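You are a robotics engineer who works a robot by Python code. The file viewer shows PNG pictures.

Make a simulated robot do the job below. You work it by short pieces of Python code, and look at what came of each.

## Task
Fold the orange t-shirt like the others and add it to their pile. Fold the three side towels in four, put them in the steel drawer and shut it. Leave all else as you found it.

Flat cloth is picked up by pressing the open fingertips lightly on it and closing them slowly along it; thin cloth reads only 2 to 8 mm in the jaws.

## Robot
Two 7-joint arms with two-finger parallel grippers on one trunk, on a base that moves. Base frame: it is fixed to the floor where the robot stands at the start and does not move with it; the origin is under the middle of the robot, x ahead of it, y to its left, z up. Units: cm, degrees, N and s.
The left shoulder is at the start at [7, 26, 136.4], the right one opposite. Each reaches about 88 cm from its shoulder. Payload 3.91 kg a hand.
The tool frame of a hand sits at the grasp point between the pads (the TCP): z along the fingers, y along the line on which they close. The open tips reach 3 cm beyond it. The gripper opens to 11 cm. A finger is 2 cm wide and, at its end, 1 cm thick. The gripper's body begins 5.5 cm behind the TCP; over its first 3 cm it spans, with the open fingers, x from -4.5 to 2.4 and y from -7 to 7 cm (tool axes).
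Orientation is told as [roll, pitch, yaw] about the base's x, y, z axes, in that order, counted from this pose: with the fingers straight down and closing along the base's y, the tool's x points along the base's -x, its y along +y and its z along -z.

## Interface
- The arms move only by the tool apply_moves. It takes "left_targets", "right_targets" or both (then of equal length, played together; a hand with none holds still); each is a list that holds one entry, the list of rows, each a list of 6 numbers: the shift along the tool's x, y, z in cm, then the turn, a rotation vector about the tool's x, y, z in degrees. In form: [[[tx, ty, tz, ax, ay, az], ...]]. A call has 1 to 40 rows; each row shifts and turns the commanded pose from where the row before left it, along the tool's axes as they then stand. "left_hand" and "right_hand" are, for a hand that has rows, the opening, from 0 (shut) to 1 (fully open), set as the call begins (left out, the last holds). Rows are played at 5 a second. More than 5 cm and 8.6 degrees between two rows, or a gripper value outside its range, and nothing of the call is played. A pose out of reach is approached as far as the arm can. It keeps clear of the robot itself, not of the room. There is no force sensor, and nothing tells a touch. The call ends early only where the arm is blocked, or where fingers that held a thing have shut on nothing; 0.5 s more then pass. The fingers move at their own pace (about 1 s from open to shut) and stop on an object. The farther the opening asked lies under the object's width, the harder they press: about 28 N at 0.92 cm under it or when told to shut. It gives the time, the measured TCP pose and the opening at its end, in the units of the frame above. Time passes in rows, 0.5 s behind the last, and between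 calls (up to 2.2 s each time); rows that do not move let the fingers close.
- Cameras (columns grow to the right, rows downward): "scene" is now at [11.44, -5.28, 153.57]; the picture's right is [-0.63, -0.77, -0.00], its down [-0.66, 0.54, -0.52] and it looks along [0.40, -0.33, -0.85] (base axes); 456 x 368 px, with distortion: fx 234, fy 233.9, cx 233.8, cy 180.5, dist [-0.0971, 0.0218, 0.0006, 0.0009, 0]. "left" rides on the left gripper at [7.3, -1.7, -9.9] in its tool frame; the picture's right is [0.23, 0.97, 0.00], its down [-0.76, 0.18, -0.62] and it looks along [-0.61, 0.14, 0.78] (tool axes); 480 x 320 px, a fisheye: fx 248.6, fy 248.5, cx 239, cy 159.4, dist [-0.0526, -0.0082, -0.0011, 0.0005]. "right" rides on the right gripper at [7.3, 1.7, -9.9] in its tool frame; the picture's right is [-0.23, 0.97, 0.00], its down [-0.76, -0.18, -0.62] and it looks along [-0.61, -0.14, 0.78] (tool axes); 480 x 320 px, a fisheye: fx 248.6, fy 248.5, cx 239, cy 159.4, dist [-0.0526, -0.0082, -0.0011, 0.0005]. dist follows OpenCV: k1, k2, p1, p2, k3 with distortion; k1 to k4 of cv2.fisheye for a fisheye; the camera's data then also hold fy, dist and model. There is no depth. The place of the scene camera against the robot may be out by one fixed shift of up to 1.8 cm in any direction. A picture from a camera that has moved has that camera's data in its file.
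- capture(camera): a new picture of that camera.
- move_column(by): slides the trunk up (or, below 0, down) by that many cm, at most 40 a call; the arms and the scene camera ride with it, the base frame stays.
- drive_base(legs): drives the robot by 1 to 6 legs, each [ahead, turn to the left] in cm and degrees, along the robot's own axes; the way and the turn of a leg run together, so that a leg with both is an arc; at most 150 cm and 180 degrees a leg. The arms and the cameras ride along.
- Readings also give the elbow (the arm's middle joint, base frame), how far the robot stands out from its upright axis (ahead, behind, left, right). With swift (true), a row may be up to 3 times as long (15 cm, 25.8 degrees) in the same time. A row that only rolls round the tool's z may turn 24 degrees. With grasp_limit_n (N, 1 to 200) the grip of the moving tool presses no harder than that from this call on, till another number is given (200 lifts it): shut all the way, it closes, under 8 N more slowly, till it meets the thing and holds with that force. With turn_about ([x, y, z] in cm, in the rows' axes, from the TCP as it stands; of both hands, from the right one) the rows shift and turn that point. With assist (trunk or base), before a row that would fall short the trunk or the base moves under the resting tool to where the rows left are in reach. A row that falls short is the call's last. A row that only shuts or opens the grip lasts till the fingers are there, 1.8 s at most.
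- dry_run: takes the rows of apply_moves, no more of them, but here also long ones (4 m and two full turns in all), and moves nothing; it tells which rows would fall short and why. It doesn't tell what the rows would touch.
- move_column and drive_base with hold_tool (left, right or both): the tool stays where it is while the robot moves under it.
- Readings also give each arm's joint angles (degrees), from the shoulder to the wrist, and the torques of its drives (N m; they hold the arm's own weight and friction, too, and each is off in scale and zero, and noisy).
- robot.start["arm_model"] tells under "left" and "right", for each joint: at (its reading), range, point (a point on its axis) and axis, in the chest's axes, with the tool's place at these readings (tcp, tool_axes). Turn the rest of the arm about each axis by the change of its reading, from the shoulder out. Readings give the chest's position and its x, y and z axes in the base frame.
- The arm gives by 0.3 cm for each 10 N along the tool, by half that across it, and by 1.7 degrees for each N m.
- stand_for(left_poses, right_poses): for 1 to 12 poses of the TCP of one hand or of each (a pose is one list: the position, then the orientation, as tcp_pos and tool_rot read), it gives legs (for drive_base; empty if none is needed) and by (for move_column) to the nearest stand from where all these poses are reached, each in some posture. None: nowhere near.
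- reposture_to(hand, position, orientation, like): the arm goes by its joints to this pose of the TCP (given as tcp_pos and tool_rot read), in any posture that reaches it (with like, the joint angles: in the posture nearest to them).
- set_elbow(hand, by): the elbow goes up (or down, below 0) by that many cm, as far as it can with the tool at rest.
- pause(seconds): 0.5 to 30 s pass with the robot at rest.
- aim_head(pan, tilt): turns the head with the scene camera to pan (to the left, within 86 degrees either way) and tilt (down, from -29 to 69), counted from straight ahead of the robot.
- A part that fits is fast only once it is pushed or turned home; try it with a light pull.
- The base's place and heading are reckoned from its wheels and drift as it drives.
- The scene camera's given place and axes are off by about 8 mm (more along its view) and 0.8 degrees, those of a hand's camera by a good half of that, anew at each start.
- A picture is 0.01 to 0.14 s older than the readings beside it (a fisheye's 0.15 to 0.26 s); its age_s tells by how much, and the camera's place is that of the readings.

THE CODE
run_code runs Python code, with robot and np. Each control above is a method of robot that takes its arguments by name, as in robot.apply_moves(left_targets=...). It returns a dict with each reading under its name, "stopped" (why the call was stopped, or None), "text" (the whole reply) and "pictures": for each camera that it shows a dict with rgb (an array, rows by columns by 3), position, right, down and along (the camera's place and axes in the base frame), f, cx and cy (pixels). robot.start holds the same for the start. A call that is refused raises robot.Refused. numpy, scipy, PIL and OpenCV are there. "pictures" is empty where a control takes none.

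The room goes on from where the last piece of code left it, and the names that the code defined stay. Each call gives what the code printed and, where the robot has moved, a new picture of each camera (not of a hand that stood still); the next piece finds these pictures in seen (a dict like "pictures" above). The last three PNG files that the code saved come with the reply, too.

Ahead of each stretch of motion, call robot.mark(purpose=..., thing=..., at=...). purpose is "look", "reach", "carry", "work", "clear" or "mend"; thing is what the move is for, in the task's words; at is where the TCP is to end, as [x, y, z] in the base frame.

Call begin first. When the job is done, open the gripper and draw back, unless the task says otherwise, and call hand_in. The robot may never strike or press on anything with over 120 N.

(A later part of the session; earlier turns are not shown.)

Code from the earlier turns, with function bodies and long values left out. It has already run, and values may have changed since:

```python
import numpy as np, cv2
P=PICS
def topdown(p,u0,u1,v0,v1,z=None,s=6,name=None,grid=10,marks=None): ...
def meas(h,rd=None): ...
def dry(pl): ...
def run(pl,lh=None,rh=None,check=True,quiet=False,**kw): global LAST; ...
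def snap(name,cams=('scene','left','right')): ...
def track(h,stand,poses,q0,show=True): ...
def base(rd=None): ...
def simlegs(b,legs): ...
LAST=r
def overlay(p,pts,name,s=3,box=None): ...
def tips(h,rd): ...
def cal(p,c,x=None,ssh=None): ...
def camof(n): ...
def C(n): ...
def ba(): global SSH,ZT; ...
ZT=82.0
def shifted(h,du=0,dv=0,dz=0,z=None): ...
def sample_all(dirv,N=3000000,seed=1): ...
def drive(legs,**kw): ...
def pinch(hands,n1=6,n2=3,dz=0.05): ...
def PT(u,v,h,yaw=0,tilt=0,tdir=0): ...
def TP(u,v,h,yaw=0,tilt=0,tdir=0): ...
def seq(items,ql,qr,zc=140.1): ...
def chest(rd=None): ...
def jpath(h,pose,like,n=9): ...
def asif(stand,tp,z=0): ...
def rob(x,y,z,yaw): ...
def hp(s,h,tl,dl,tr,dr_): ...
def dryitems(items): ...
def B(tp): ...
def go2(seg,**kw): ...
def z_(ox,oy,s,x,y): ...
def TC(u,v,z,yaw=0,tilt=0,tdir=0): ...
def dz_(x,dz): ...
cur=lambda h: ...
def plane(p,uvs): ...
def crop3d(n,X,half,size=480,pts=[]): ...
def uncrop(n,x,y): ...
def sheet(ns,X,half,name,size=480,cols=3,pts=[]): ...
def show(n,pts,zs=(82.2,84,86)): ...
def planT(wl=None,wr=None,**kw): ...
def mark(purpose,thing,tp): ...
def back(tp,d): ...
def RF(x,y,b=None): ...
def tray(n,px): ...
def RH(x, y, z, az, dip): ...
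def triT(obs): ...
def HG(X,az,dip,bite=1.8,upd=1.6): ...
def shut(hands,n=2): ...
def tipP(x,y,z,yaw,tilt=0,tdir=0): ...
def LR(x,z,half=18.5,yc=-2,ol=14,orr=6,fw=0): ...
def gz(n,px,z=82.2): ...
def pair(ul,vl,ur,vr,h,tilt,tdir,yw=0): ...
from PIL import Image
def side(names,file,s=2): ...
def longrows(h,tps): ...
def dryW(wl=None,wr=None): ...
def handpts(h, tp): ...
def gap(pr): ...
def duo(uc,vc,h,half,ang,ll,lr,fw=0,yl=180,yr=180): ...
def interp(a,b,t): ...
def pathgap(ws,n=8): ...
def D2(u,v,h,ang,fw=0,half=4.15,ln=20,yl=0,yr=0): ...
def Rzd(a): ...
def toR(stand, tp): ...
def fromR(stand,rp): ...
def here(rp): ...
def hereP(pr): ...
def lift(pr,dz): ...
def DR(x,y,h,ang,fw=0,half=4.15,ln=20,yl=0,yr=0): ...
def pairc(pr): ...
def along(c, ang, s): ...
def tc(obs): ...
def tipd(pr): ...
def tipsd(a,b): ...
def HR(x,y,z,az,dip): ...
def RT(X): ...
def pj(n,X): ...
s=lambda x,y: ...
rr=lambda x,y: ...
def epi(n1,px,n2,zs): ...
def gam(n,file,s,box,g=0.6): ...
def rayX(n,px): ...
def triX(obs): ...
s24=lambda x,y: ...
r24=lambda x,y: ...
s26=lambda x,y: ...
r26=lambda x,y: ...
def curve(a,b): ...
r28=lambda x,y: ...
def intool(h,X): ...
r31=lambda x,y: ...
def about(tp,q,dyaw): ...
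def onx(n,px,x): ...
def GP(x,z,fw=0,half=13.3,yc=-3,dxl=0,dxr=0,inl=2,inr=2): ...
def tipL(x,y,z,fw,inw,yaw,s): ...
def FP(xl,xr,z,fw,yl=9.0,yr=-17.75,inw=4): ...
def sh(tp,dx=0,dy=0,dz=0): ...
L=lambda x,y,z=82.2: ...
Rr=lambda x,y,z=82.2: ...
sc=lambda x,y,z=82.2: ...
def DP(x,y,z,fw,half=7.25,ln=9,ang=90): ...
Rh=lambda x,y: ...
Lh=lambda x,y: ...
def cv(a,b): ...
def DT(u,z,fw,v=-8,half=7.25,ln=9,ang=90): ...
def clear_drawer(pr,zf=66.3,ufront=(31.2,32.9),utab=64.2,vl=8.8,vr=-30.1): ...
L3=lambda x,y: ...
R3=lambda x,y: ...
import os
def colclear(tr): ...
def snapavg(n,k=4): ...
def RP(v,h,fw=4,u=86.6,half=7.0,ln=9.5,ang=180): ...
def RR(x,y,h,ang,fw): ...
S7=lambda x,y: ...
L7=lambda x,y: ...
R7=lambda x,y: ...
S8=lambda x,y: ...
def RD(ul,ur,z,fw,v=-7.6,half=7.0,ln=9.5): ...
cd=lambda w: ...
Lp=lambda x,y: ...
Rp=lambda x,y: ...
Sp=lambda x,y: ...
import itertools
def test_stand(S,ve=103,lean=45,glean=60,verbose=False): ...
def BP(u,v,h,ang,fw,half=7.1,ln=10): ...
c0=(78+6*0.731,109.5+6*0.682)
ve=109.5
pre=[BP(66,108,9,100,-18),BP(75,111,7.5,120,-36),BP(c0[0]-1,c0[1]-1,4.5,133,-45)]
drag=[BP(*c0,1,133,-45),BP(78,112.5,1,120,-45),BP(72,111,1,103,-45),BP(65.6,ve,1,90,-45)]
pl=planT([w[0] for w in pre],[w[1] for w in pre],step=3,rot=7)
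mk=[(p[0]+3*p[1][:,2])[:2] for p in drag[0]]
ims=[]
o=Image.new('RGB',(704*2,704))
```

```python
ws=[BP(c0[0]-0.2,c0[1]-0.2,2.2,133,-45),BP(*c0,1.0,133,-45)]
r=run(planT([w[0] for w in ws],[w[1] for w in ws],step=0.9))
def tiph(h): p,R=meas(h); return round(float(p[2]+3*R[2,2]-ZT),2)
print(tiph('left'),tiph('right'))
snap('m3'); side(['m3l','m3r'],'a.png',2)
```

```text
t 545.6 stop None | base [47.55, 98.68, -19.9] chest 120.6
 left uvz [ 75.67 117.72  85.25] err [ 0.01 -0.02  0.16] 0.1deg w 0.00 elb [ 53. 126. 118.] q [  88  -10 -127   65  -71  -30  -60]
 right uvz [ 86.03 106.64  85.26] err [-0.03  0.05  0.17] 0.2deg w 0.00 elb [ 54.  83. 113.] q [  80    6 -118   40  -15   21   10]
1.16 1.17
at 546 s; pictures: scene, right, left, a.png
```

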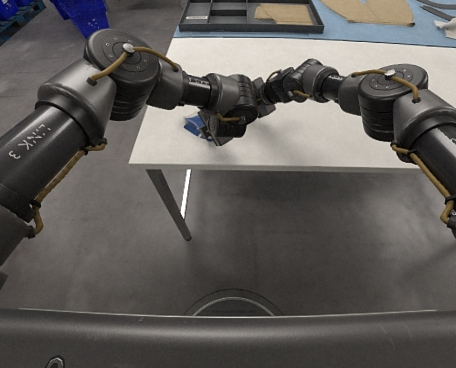

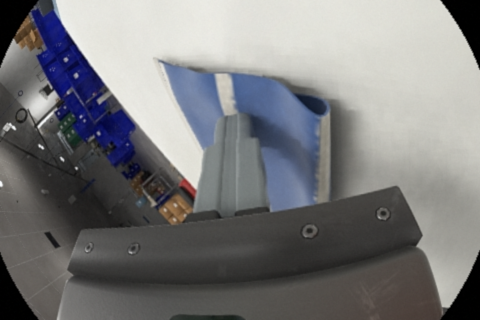

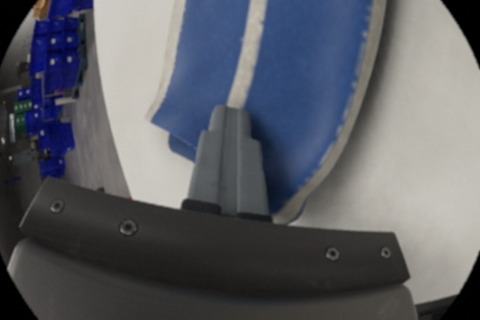

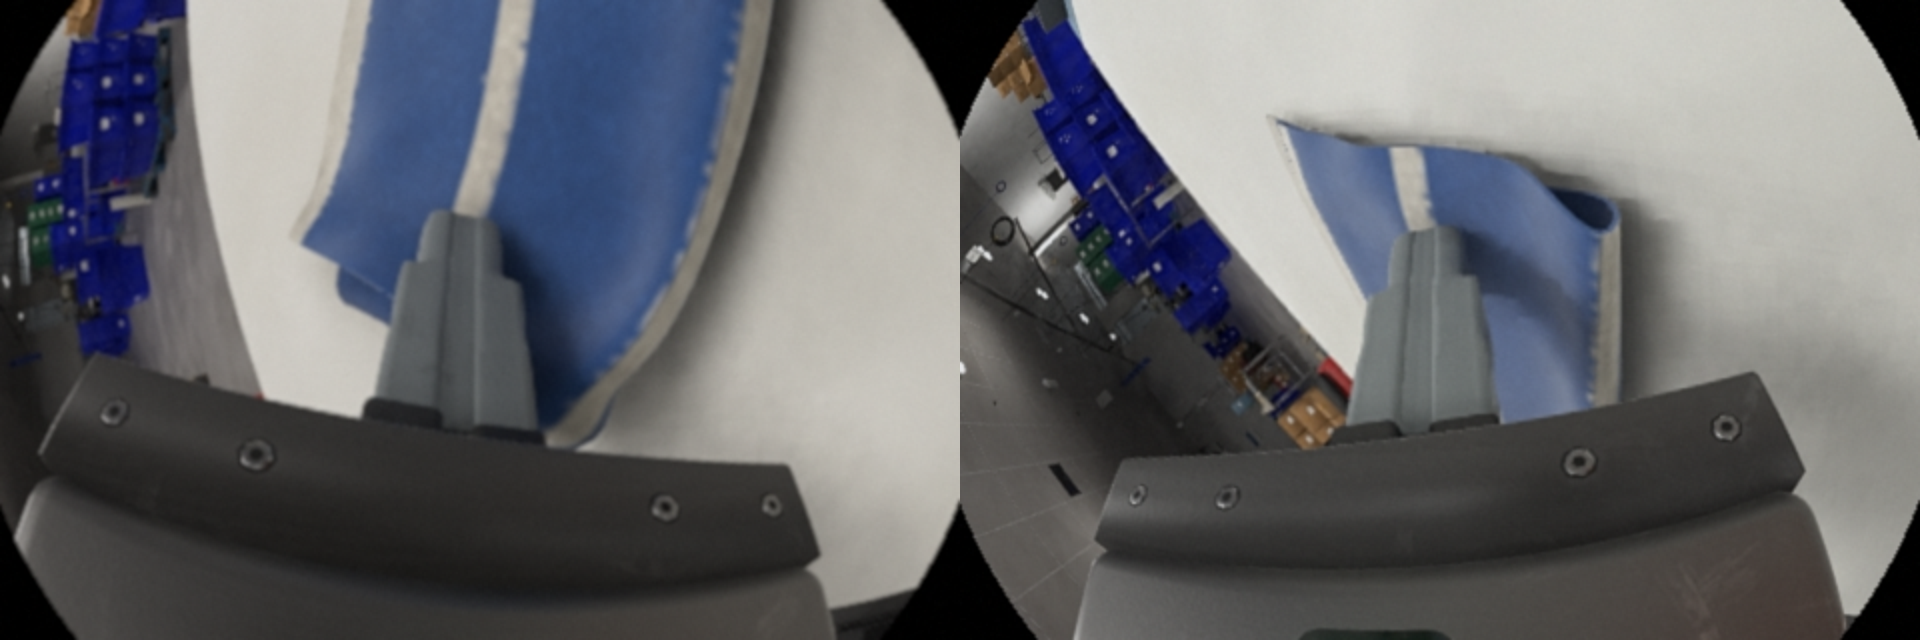

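```python
H=0.88
dr=[BP(*c0,H,133,-45),BP(79.2,112.7,H,122,-45),BP(74,111.3,H,106,-45)]
mark('carry','blue side towel',BP(65.6,ve,H,90,-45)[1])
pl=planT([w[0] for w in dr],[w[1] for w in dr],step=1.4,rot=3.5); print(len(pl['left']))
r=run(pl); print(tiph('left'),tiph('right'))
snap('m4'); side(['m4l','m4r'],'a.png',2)
```

```text
11
t 548.3 stop None | base [47.55, 98.68, -19.9] chest 120.8
 left uvz [ 69.82 118.04  85.2 ] err [-0.07 -0.01  0.23] 0.4deg w 0.00 elb [ 54. 136. 120.] q [  91    4 -126   96  -57  -49  -77]
 right uvz [ 74.08 103.46  85.23] err [-0.01  0.06  0.26] 0.8deg w 0.00 elb [ 53.  72. 114.] q [  82   22 -113   92  -22  -35   34]
1.12 1.17
at 548 s; pictures: scene, right, left, a.png
```

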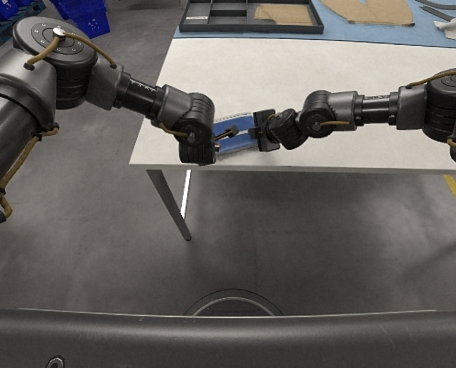

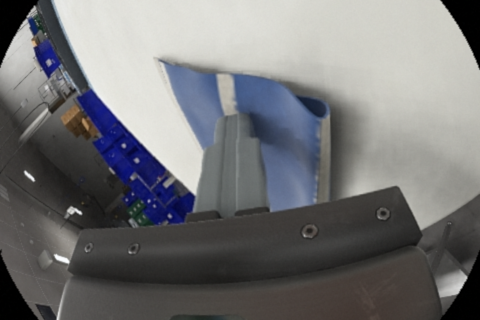

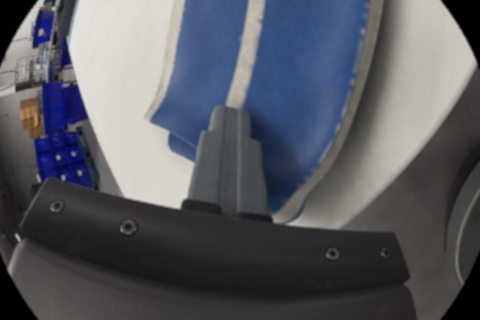

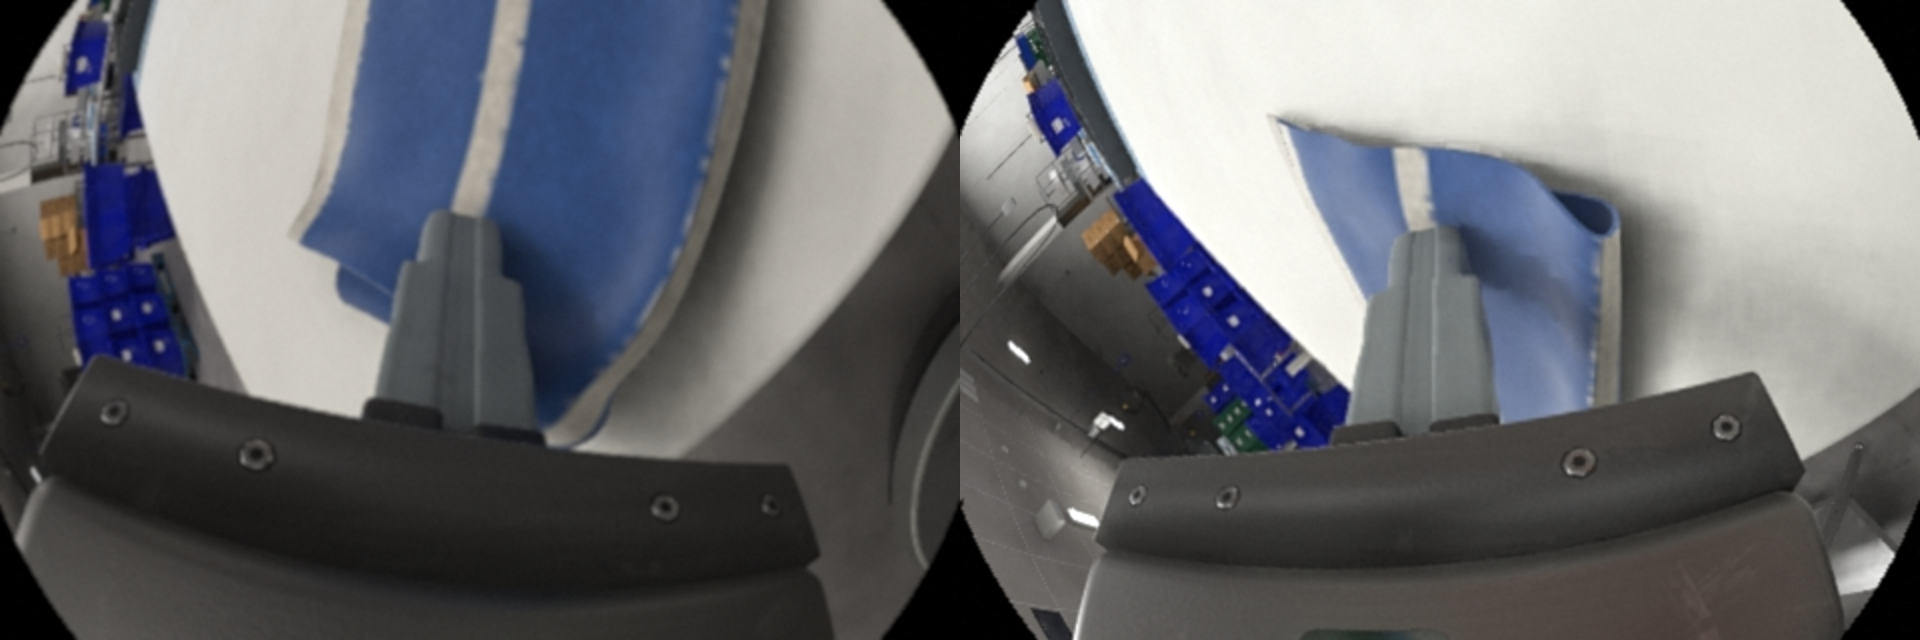

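```python
dr=[BP(69.5,110.2,H,96,-45),BP(65.3,ve,H,90,-45)]
pl=planT([w[0] for w in dr],[w[1] for w in dr],step=1.4,rot=3.5); print(len(pl['left']))
r=run(pl); print(tiph('left'),tiph('right'))
snapavg('m5'); side(['m5l','m5r'],'a.png',2)
gam('m5s','b.png',6,(160,110,320,220),0.75)
```

```text
9
t 550.6 stop None | base [47.55, 98.68, -19.9] chest 120.6
 left uvz [ 63.24 117.16  85.19] err [0.03 0.04 0.22] 0.4deg w 0.00 elb [ 53. 141. 118.] q [  89   13 -124  112  -46  -58  -96]
 right uvz [ 63.21 101.92  85.22] err [-0.    0.04  0.25] 0.6deg w 0.00 elb [ 53.  74. 112.] q [  77   20 -106  113  -58  -64   76]
1.11 1.15
at 551 s; pictures: scene, right, left, a.png, b.png
```

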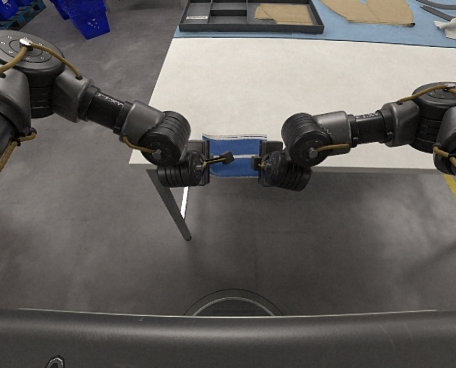

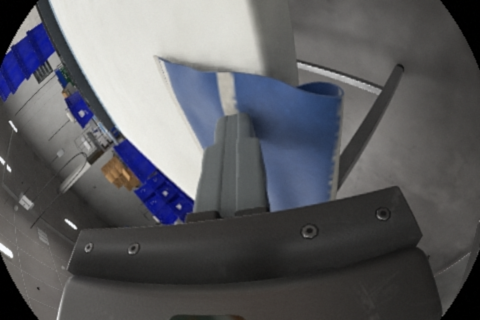

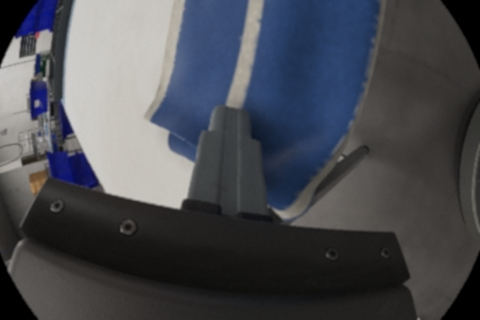

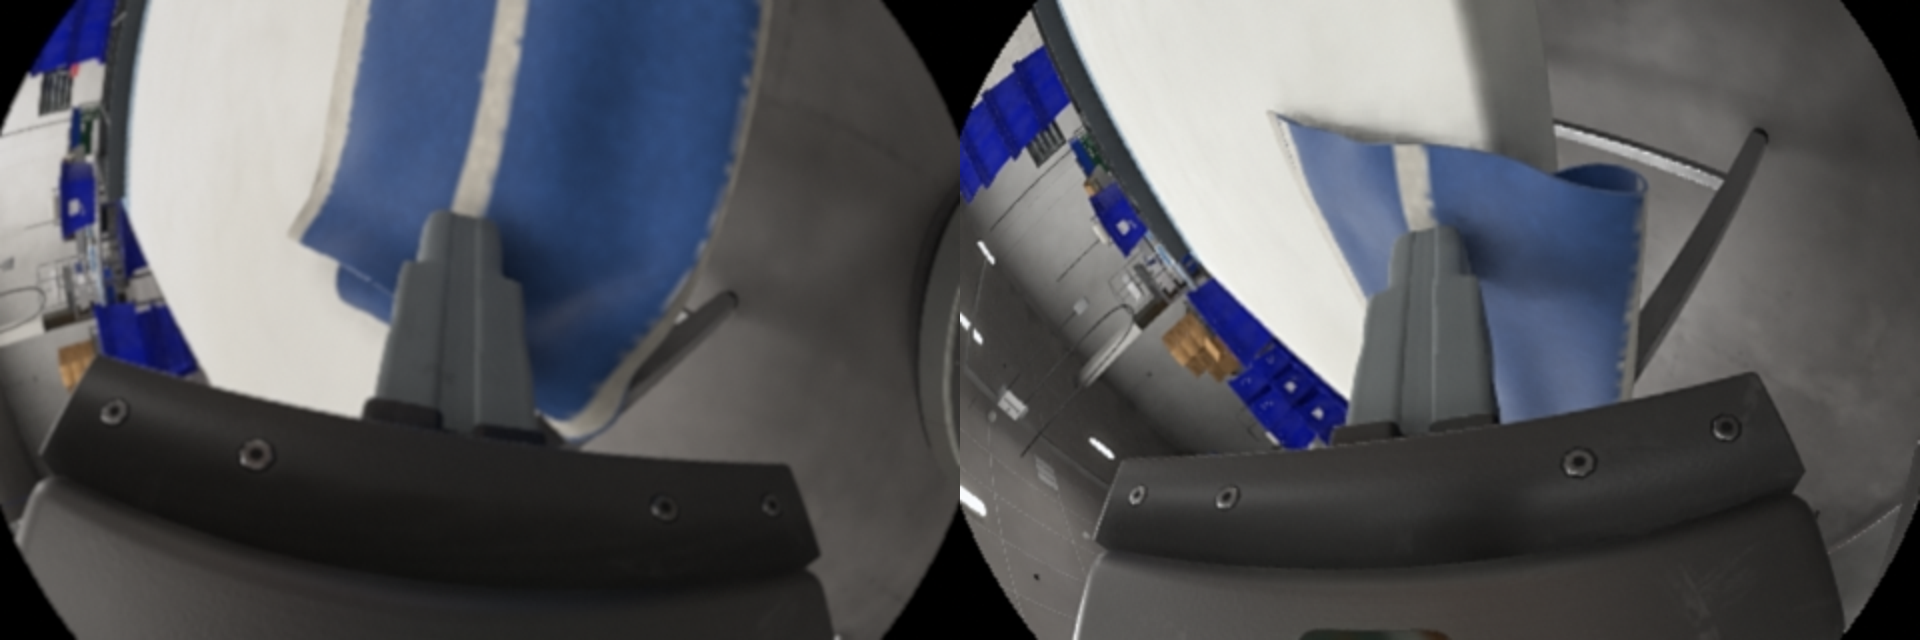

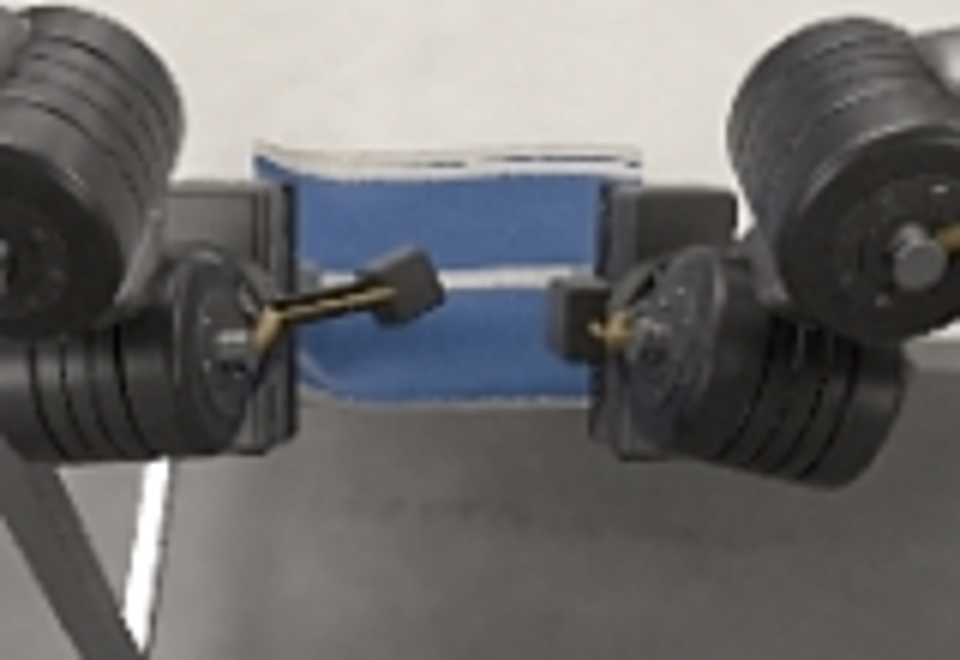

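```python
def onv(n,px,v): o,d=tray(n,px); return (o+d*(v-o[1])/d[1]).round(2)
rp=lambda x,y:((x-960)/2-.5,y/2-.5)
print('cam',tray('m5r',(0,0))[0],tray('m5l',(0,0))[0])
print('edge',gz('m5r',rp(1464,10),82).round(2),gz('m5r',rp(1488,130),82).round(2),gz('m5s',(160+930/6,110+340/6),82).round(2))
for p in [(1645,186),(1608,165),(1620,193),(1560,173)]:
    print(p,[onv('m5r',rp(*p),v).tolist() for v in (98.7,99.2,99.7)])
sp=lambda x,y:('m5s',(160+x/6-.5,110+y/6-.5))
def cv2_(a,b):
    B_=[np.array(b[i][1])*(1-t)+np.array(b[i+1][1])*t for i in range(len(b)-1) for t in np.linspace(0,1,60)]
    return [(lambda z:(z[0].round(1).tolist(),z[1].tolist()))(min((triT([o,(b[0][0],tuple(q))]) for q in B_),key=lambda z:z[1].sum())) for o in a]
print(cv2_([sp(560,404),sp(450,403)],[('m5r',rp(1647,190)),('m5r',rp(1642,290)),('m5r',rp(1634,395))]))
print(cv2_([sp(450,403),sp(380,404),sp(325,402)],[('m5l',(771/2,5/2)),('m5l',(745/2,140/2)),('m5l',(705/2,265/2)),('m5l',(650/2,360/2)),('m5l',(610/2,425/2))]))
print('left end',triT([('m5l',(575/2,440/2)),('m4l',(575/2,440/2))])[1], [gz('m5l',(575/2,440/2),z).round(1).tolist() for z in (82,83,84)])
```

```text
cam [55.95 92.86 89.59] [ 56.68 112.09  92.99]
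edge [63.1  95.22 82.  ] [63.19 98.3  82.  ] [62.94 85.95 82.  ]
(1645, 186) [[59.27, 98.7, 81.83], [59.56, 99.2, 81.16], [59.84, 99.7, 80.5]]
(1608, 165) [[60.3, 98.7, 81.53], [60.67, 99.2, 80.84], [61.05, 99.7, 80.15]]
(1620, 193) [[59.61, 98.7, 82.33], [59.92, 99.2, 81.71], [60.23, 99.7, 81.09]]
(1560, 173) [[61.04, 98.7, 82.33], [61.48, 99.2, 81.71], [61.92, 99.7, 81.09]]
[([58.9, 104.2, 82.2], [0.0, 0.0]), ([59.8, 109.3, 80.3], [0.26, 0.26])]
[([59.2, 109.3, 81.6], [0.0, 0.0]), ([59.1, 112.6, 81.6], [0.0, 0.0]), ([59.1, 115.1, 81.8], [0.01, 0.01])]
left end [0.52 0.52] [[60.3, 120.8, 82.0], [60.0, 120.0, 83.0], [59.6, 119.2, 84.0]]
at 551 s; pictures: none, as the robot has not moved
```

```python
for gl,ln in itertools.product((60,65,70,75),(10,16,22)):
    ws=[BP(63.5,ve,3.5,90,-47,7.1,ln),BP(59,ve,3.2,90,-gl+8,7.1,ln),BP(57.8,ve,0.6,90,-gl,7.1,ln),BP(62.3,ve,-0.2,90,-gl,7.1,ln),BP(62,ve,6,90,-35,7.1,ln),DR(50,-2,14,85,-5,7.1,ln),DR(32,-2,15,90,17,7.1,ln)]
    print(gl,ln,dryW([w[0] for w in ws],[w[1] for w in ws])[:130])
```

```text
60 10 right hand would fall short: row 5, 6, 7 (row 5: the arm would meet the robot's body; short by 2.2 cm and 8.0 degrees; another pos
60 16 left hand would fall short: row 4, 5, 6 (row 4: joint 3 at its end (1 is at the shoulder); short by 0.9 cm and 0.0 degrees; anothe
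60 22 left hand would fall short: row 3, 4 (row 3: joint 3, 7 at its end (1 is at the shoulder); short by 3.1 cm and 8.0 degrees; anothe
65 10 right hand would fall short: row 5, 6, 7 (row 5: the arm would meet the robot's body; short by 0.8 cm and 3.0 degrees; another pos
65 16 left hand would fall short: row 5, 6 (row 5: joint 3, 5 at its end (1 is at the shoulder); short by 6.3 cm and 26.0 degrees; anoth
65 22 left hand would fall short: row 2, 3, 4, 5 (row 2: joint 3, 7 at its end (1 is at the shoulder); short by 1.4 cm and 3.0 degrees; 
70 10 left hand would fall short: row 5, 6, 7 (row 5: joint 5 at its end (1 is at the shoulder); short by 3.5 cm and 16.0 degrees; anoth
70 16 left hand would fall short: row 5, 6 (row 5: joint 3 at its end (1 is at the shoulder); short by 5.7 cm and 26.0 degrees; another 
70 22 left hand would fall short: row 2, 3, 4, 5 (row 2: joint 3, 7 at its end (1 is at the shoulder); short by 2.4 cm and 7.0 degrees; 
75 10 left hand would fall short: row 5, 6, 7 (row 5: the arm can't take that pose from this posture; short by 3.6 cm and 18.0 degrees; 
75 16 left hand would fall short: row 5 (row 5: joint 3 at its end (1 is at the shoulder); short by 4.7 cm and 24.0 degrees; another pos
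75 22 left hand would fall short: row 2, 3, 4, 5 (row 2: joint 7 at its end (1 is at the shoulder); short by 3.1 cm and 12.0 degrees; an
at 551 s; pictures: scene
```

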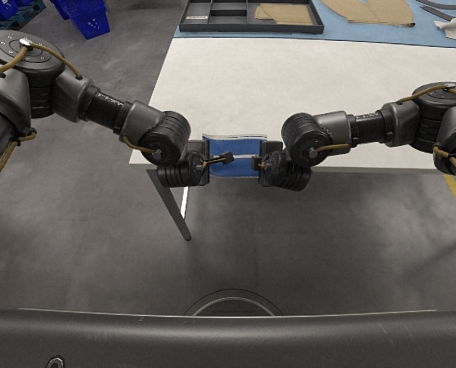

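```python
for d,gl in itertools.product((6,9,12),(60,65,70)):
    ln=10
    ws=[BP(64,ve,3.5,90,-45,7.1,ln),BP(58+d,ve,3.2,90,-gl+12,7.1,ln),BP(57.8+d,ve,0.6,90,-gl,7.1,ln),BP(62.3+d,ve,-0.2,90,-gl,7.1,ln),BP(62+d,ve,5,90,-45,7.1,ln),BP(60+d,ve,11,90,-22,7.1,ln),DR(50,-2,14,88,-2,7.1,ln),DR(32,-2,15,90,17,7.1,ln)]
    print(d,gl,dryW([w[0] for w in ws],[w[1] for w in ws])[:130])
```

```text
6 60 every row is in reach
6 65 left hand would fall short: row 4 (row 4: joint 3 at its end (1 is at the shoulder); short by 0.6 cm and 0.0 degrees; another post
6 70 every row is in reach
9 60 every row is in reach
9 65 left hand would fall short: row 4 (row 4: joint 3 at its end (1 is at the shoulder); short by 3.2 cm and 0.0 degrees; another post
9 70 left hand would fall short: row 4, 5 (row 4: joint 3 at its end (1 is at the shoulder); short by 3.0 cm and 0.0 degrees; another p
12 60 every row is in reach
12 65 every row is in reach
12 70 left hand would fall short: row 3 (row 3: joint 3 at its end (1 is at the shoulder); short by 1.2 cm and 5.0 degrees; another post
at 551 s; pictures: scene
```

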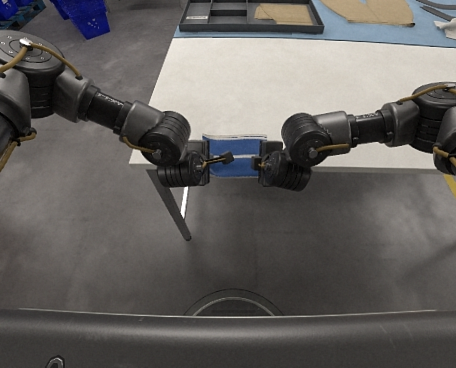

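```python
snapavg('c0')
print(base(), cur('left')[0], cur('right')[0], tiph('left'), tiph('right'))
gam('c0s','a.png',2.5,(0,0,456,368),0.8)
side(['c0l','c0r'],'b.png',2)
print(LAST['text'])
print([k for k in P.keys()][-40:])
```

```text
[  9.41 109.13   0.9 ] [ 63.21 117.12  84.97] [ 63.21 101.88  84.97] 1.11 1.15
time: 550.6
left_tcp_pos: [100.72, 87.07, 85.19]
left_tool_rot: [-45.8, 6.9, 61.9]
left_width: 0.0
left_joint angles: [89.1, 12.6, -123.8, 112.4, -46.5, -58.4, -96.5]
left_joint torques: [19.48, 0.49, 5.94, 1.22, 0.05, 0.29, 0.1]
left_elbow: [100.2, 113.29, 118.3]
right_tcp_pos: [95.28, 72.83, 85.22]
right_tool_rot: [-46.0, -7.2, 76.4]
right_width: 0.0
right_joint angles: [77.0, 19.8, -105.6, 112.8, -58.2, -63.8, 76.4]
right_joint torques: [18.01, -0.26, 6.29, 1.62, -0.06, 0.59, -0.05]
right_elbow: [75.4, 50.2, 111.6]
left joints allow a turn about the tool's z of: [90.0, -360.0]
right joints allow a turn about the tool's z of: [300.0, -270.0]
trunk travel left (down, up): [-71.7, 22.3]
robot x, y, heading: [47.55, 98.68, -19.9]
stands out: [57.0, 28.0, 39.0, 43.0]
chest position: [47.59, 98.58, 120.59]
chest axes: [[0.9409, -0.3388, 0.0008], [0.3388, 0.9409, -0.0002], [-0.0007, 0.0004, 1.0]]
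head pan, tilt: [0.0, 58.1]
['j4r', 'j5s', 'j5l', 'j5r', 'j6s', 'j6l', 'j6r', 'j7s', 'j7l', 'j7r', 'j8s', 'j8l', 'j8r', 'j9s', 'j9l', 'j9r', 'k1s', 'k1l', 'k1r', 'k2s', 'k2l', 'k2r', 'm1s', 'm1l', 'm1r', 'm2s', 'm2l', 'm2r', 'm3s', 'm3l', 'm3r', 'm4s', 'm4l', 'm4r', 'm5s', 'm5l', 'm5r', 'c0s', 'c0l', 'c0r']
at 551 s; pictures: a.png, b.png
```

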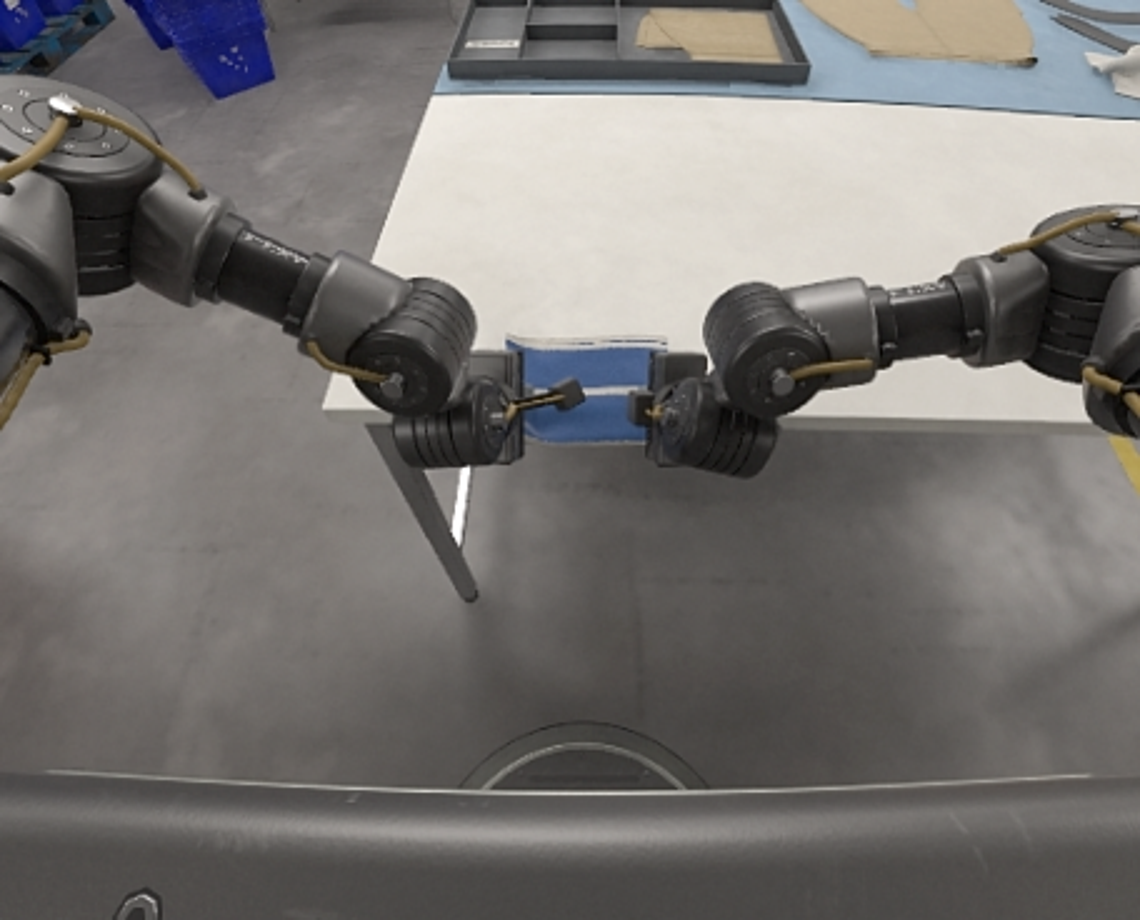

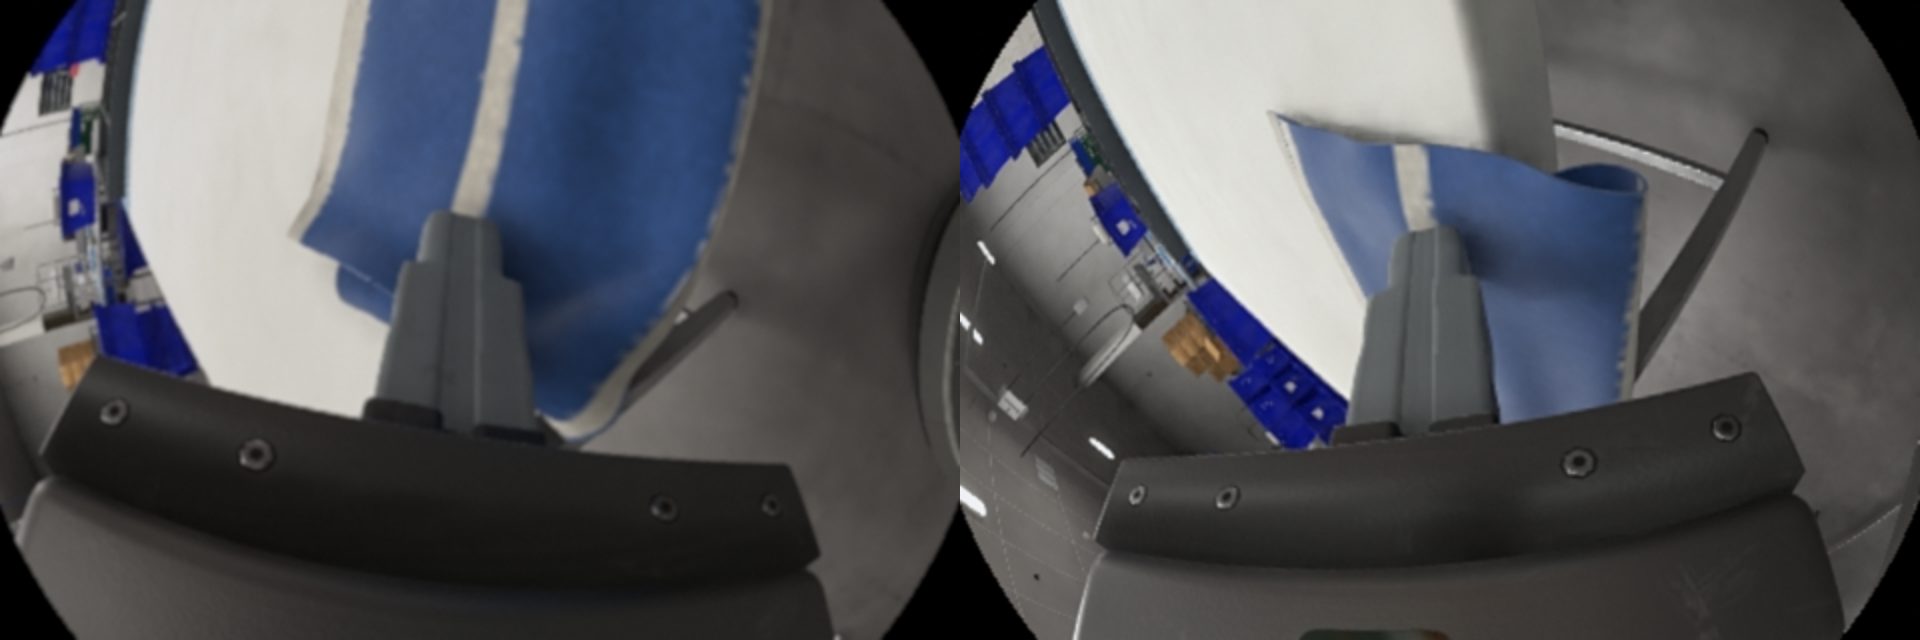

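```python
ve=109.5
ws=[BP(65.2,ve,2.0,90,-45),BP(64.6,ve,4.2,90,-45)]
mark('clear','blue side towel',ws[-1][0])
pl=planT([w[0] for w in ws],[w[1] for w in ws],step=1.6)
r=run(pl)
snap('c1')
mark('reach','blue side towel',BP(55.6,ve,4.2,90,-45)[0])
r=drive([(-9,0)])
snapavg('c2')
side(['c1l','c1r'],'a.png',2)
side(['c2l','c2r'],'b.png',2)
gam('c2s','c.png',5,(150,100,330,220),0.8)
```

```text
t 551.7 stop None | base [47.55, 98.68, -19.9] chest 120.6
 left uvz [ 62.47 117.13  88.39] err [-0.04  0.01  0.1 ] 0.2deg w 0.00 elb [ 54. 141. 121.] q [  92   12 -121  117  -57  -57  -87]
 right uvz [ 62.53 101.87  88.3 ] err [ 0.02 -0.    0.01] 0.2deg w 0.00 elb [ 54.  75. 114.] q [  82   17 -105  117  -72  -61   92]
t 553.2 stop None | base [39.53, 101.2, -19.6] chest 120.7
 left uvz [ 53.36 117.07  88.49] err [0. 0. 0.] 0.0deg w 0.00 elb [ 45. 141. 121.] q [  92   12 -121  117  -57  -57  -87]
 right uvz [ 53.47 101.82  88.44] err [0. 0. 0.] 0.0deg w 0.00 elb [ 45.  75. 114.] q [  82   17 -105  117  -72  -61   92]
base [  1.02 108.64   1.2 ]
at 553 s; pictures: scene, right, left, a.png, b.png, c.png
```

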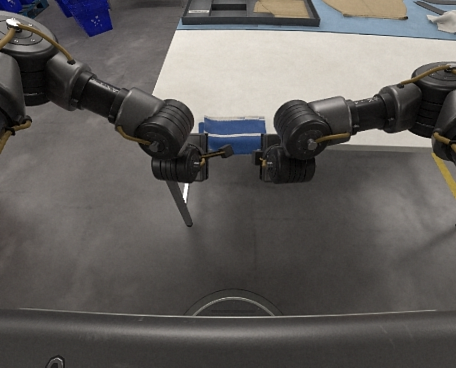

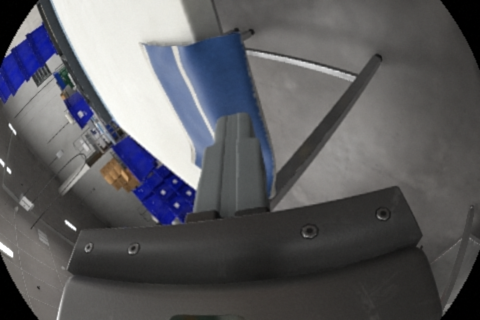

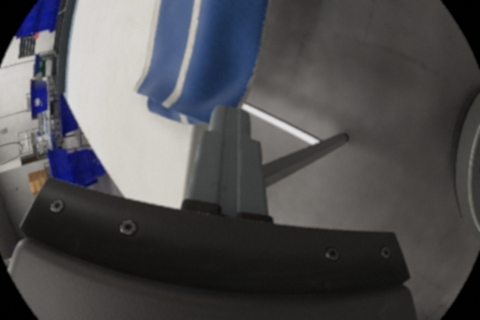

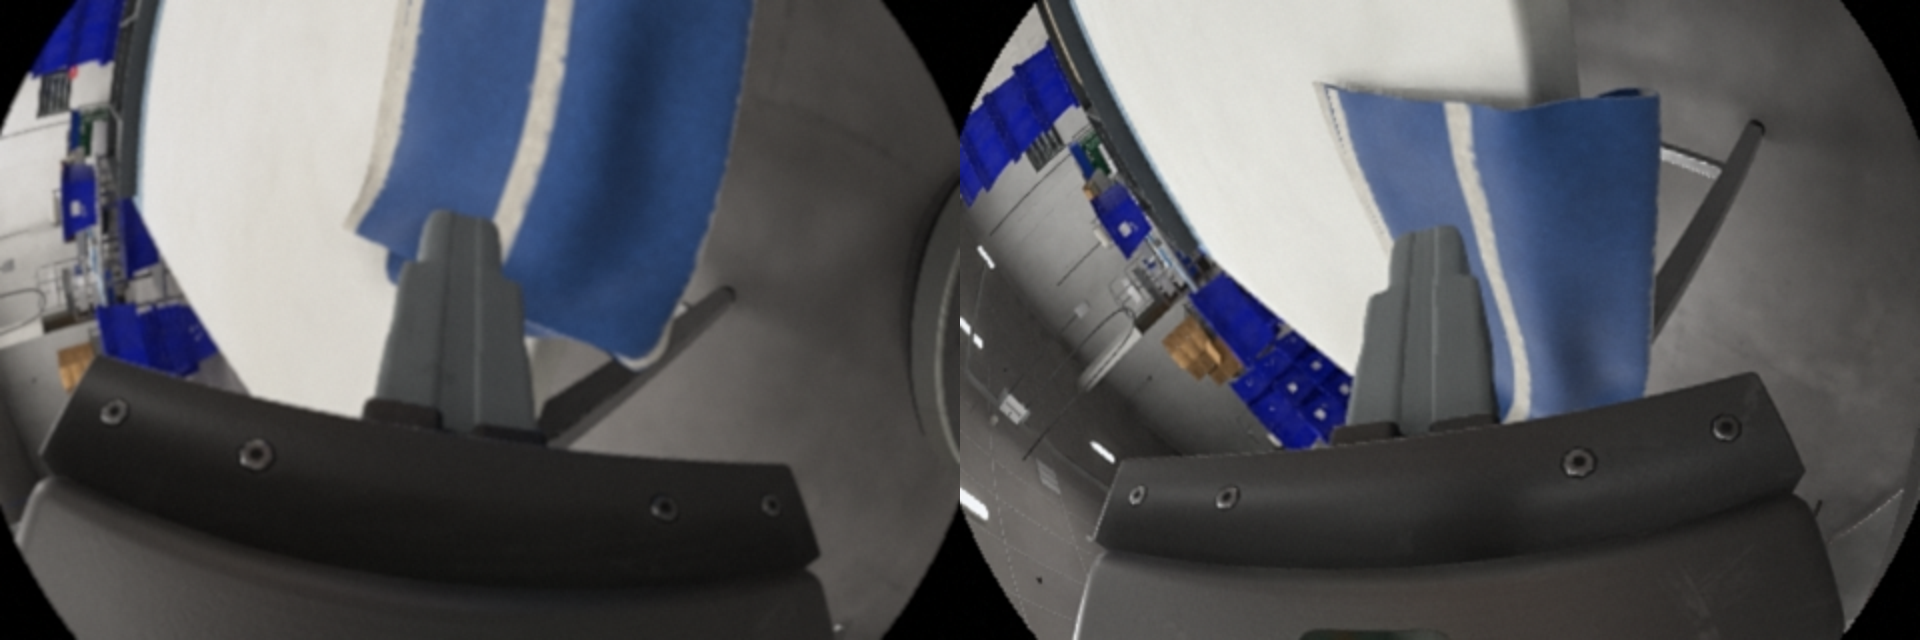

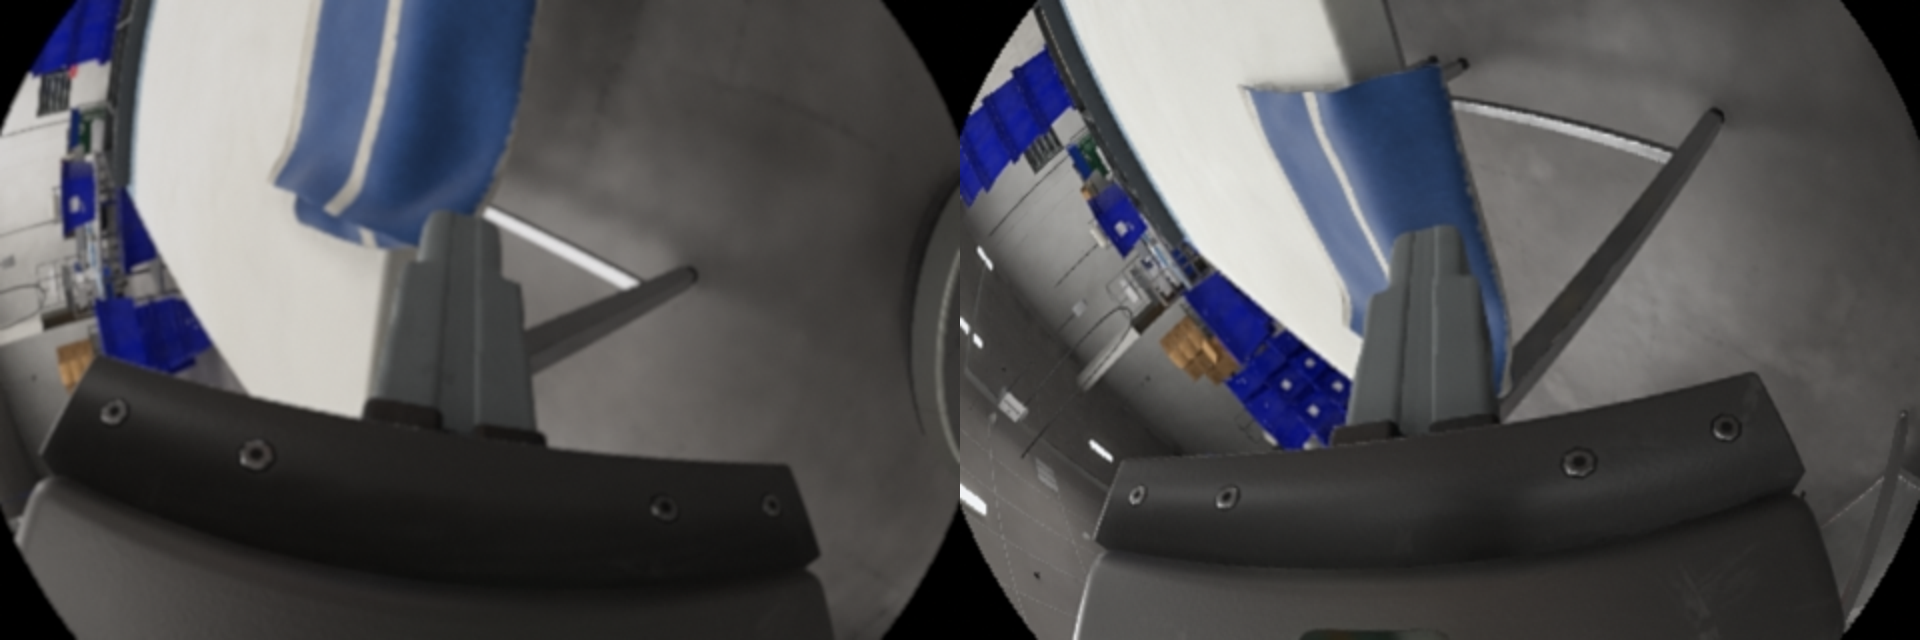

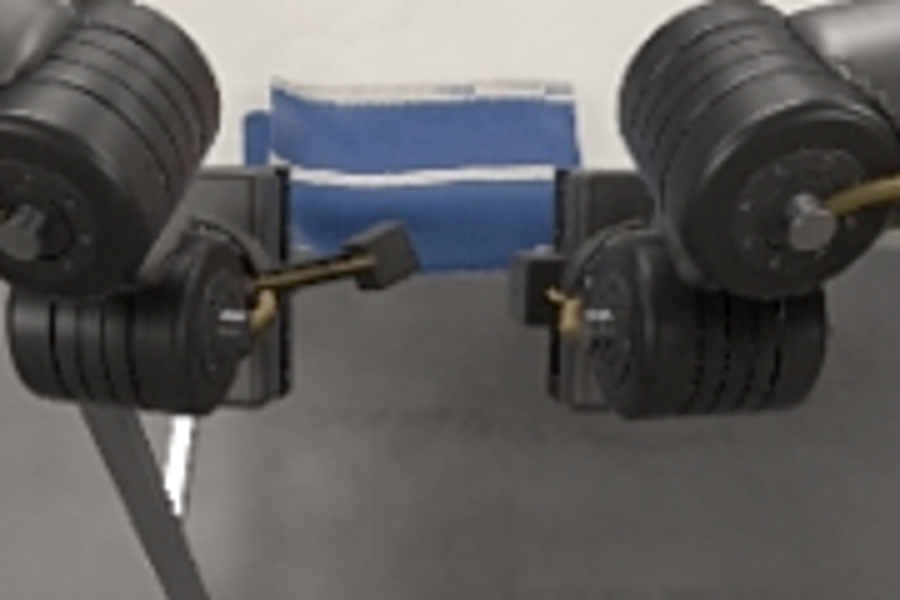

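```python
for n,px in [('c2r',(181,1)),('c2r',(197,41)),('c2l',(193.5,127.5)),('c2l',(183,190)),('c1r',(279,1)),('c1r',(285,48))]:
    print(n,gz(n,px,82).round(2))
for n,px in [('c2r',(213.5,1)),('c2r',(223,33)),('c1r',(305,1)),('c1r',(309.5,48))]:
    print('bot',n,gz(n,px,79).round(2))
print(triT([('c2r',(240,34)),('c1r',(349.5,46))]))
print('far right corner',triT([('c2r',(141,42.5)),('c1r',(177,41))]))
print('far left top corner',triT([('c2l',(135,90)),('c1l',(172,112))]))
# crest silhouettes
for n,pts in [('c2l',[(269,3),(262,45),(252,85)]),('c2r',[(246,47),(260,90),(272,140),(276,190)]),('c1l',[(378,3),(368,80),(345,150)]),('c1r',[(350,60),(349,120),(343,195)])]:
    for px in pts:
        print(n,px,[gz(n,px,z).round(1) for z in (80.5,81.5,82.5)])
gam('c2r','a.png',6,(120,0,300,130),0.7);gam('c2l','b.png',6,(120,0,300,150),0.7)
```

```text
c2r [63.5 95.4 82. ]
c2r [63.23 99.3  82.  ]
c2l [ 63.33 120.97  82.  ]
c2l [ 63.57 128.52  82.  ]
c1r [63.26 95.86 82.  ]
c1r [63.42 98.87 82.  ]
bot c2r [63.34 96.57 79.  ]
bot c2r [63.36 99.91 79.  ]
bot c1r [63.43 96.57 79.  ]
bot c1r [ 63.54 100.14  79.  ]
(array([60.25, 99.17, 79.8 ]), array([0.26, 0.26]))
far right corner (array([75.99, 99.85, 81.68]), array([0.21, 0.21]))
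far left top corner (array([ 74.76, 120.23,  82.98]), array([0.1, 0.1]))
c2l (269, 3) [array([ 59.3, 108.4,  80.5]), array([ 58.6, 108.6,  81.5]), array([ 57.8, 108.9,  82.5])]
c2l (262, 45) [array([ 59. , 112.1,  80.5]), array([ 58.2, 112.1,  81.5]), array([ 57.4, 112.1,  82.5])]
c2l (252, 85) [array([ 59. , 115.5,  80.5]), array([ 58.2, 115.3,  81.5]), array([ 57.4, 115.1,  82.5])]
c2r (246, 47) [array([ 59.3, 100.2,  80.5]), array([58.2, 99.6, 81.5]), array([57.2, 99. , 82.5])]
c2r (260, 90) [array([ 58.8, 104.3,  80.5]), array([ 57.8, 103.3,  81.5]), array([ 56.8, 102.4,  82.5])]
c2r (272, 140) [array([ 58.6, 110.2,  80.5]), array([ 57.6, 108.8,  81.5]), array([ 56.6, 107.4,  82.5])]
c2r (276, 190) [array([ 59.5, 120. ,  80.5]), array([ 58.4, 117.8,  81.5]), array([ 57.3, 115.6,  82.5])]
c1l (378, 3) [array([ 59.9, 106.6,  80.5]), array([ 59.7, 107. ,  81.5]), array([ 59.4, 107.3,  82.5])]
c1l (368, 80) [array([ 59.3, 112.1,  80.5]), array([ 59.1, 112.1,  81.5]), array([ 58.9, 112.1,  82.5])]
c1l (345, 150) [array([ 59.2, 117. ,  80.5]), array([ 59. , 116.7,  81.5]), array([ 58.8, 116.3,  82.5])]
c1r (350, 60) [array([59.9, 99.5, 80.5]), array([59.6, 98.9, 81.5]), array([59.2, 98.4, 82.5])]
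c1r (349, 120) [array([ 59.8, 104. ,  80.5]), array([ 59.4, 103.1,  81.5]), array([ 59.1, 102.2,  82.5])]
c1r (343, 195) [array([ 59.3, 113.1,  80.5]), array([ 58.9, 111.4,  81.5]), array([ 58.6, 109.8,  82.5])]
at 553 s; pictures: a.png, b.png
```

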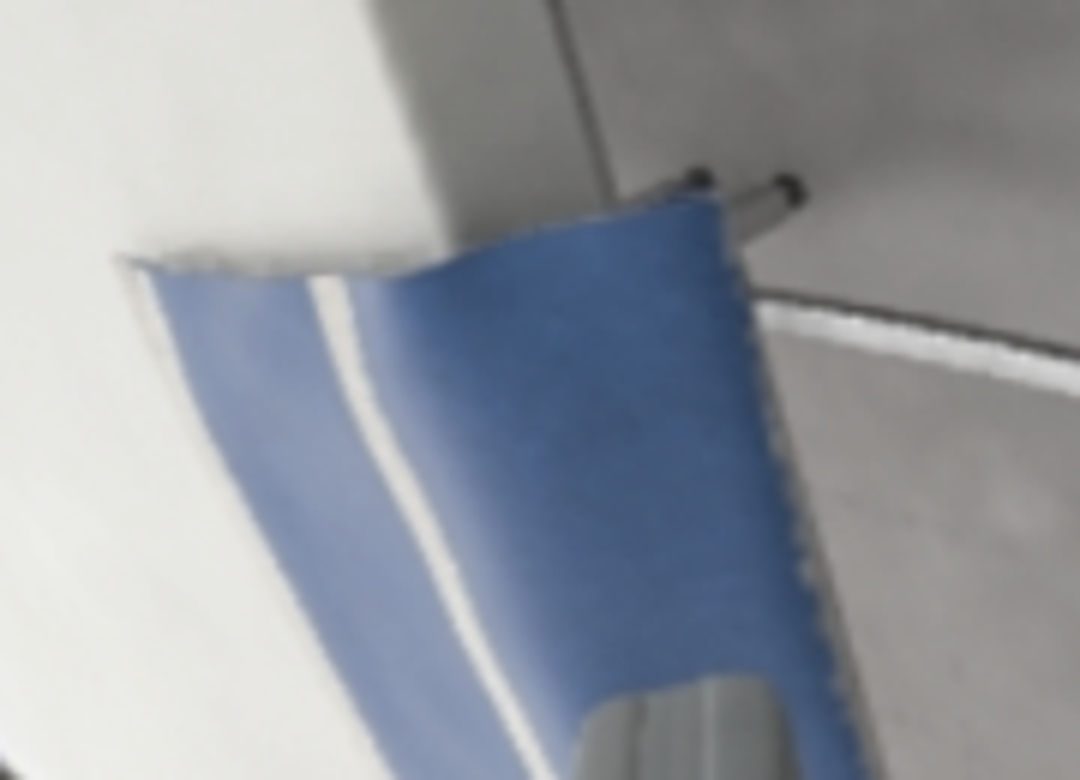

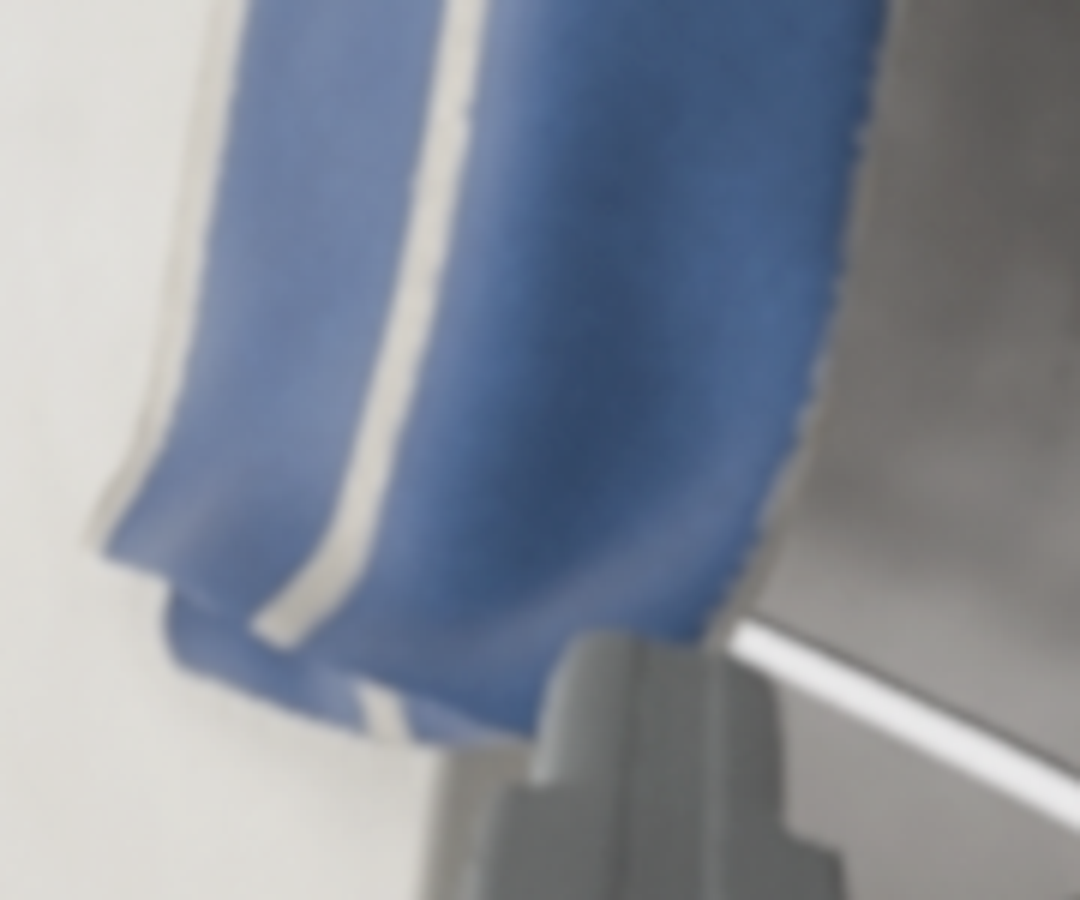

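```python
ve=109.6
def LT(u,z,w,lean=60):
    # pair pose from the lower finger's inner tip (u,z) and the opening
    a=np.radians(lean)
    return BP(u+w/2*np.cos(a),ve,z+w/2*np.sin(a)-ZT,90,-lean)
chain=[BP(56.5,ve,2.0,90,-53),LT(56.6,77.8,8),LT(62.3,76.9,8),LT(62.3,80.2,8),LT(62.45,82.35,0),BP(62,ve,5,90,-45),BP(60,ve,11,90,-22),DR(50,-2,14,88,-2,7.1,10),DR(32,-2,15,90,17,7.1,10)]
for k in (2,3,5,7,9):
    print(k,dry(planT([w[0] for w in chain[:k]],[w[1] for w in chain[:k]],step=4))[:600])
print(pathgap([(cur('left'),cur('right'))]+chain))
```

```text
2 every row is in reach
3 every row is in reach
5 every row is in reach
7 every row is in reach
9 every row is in reach
3.8
at 553 s; pictures: scene
```

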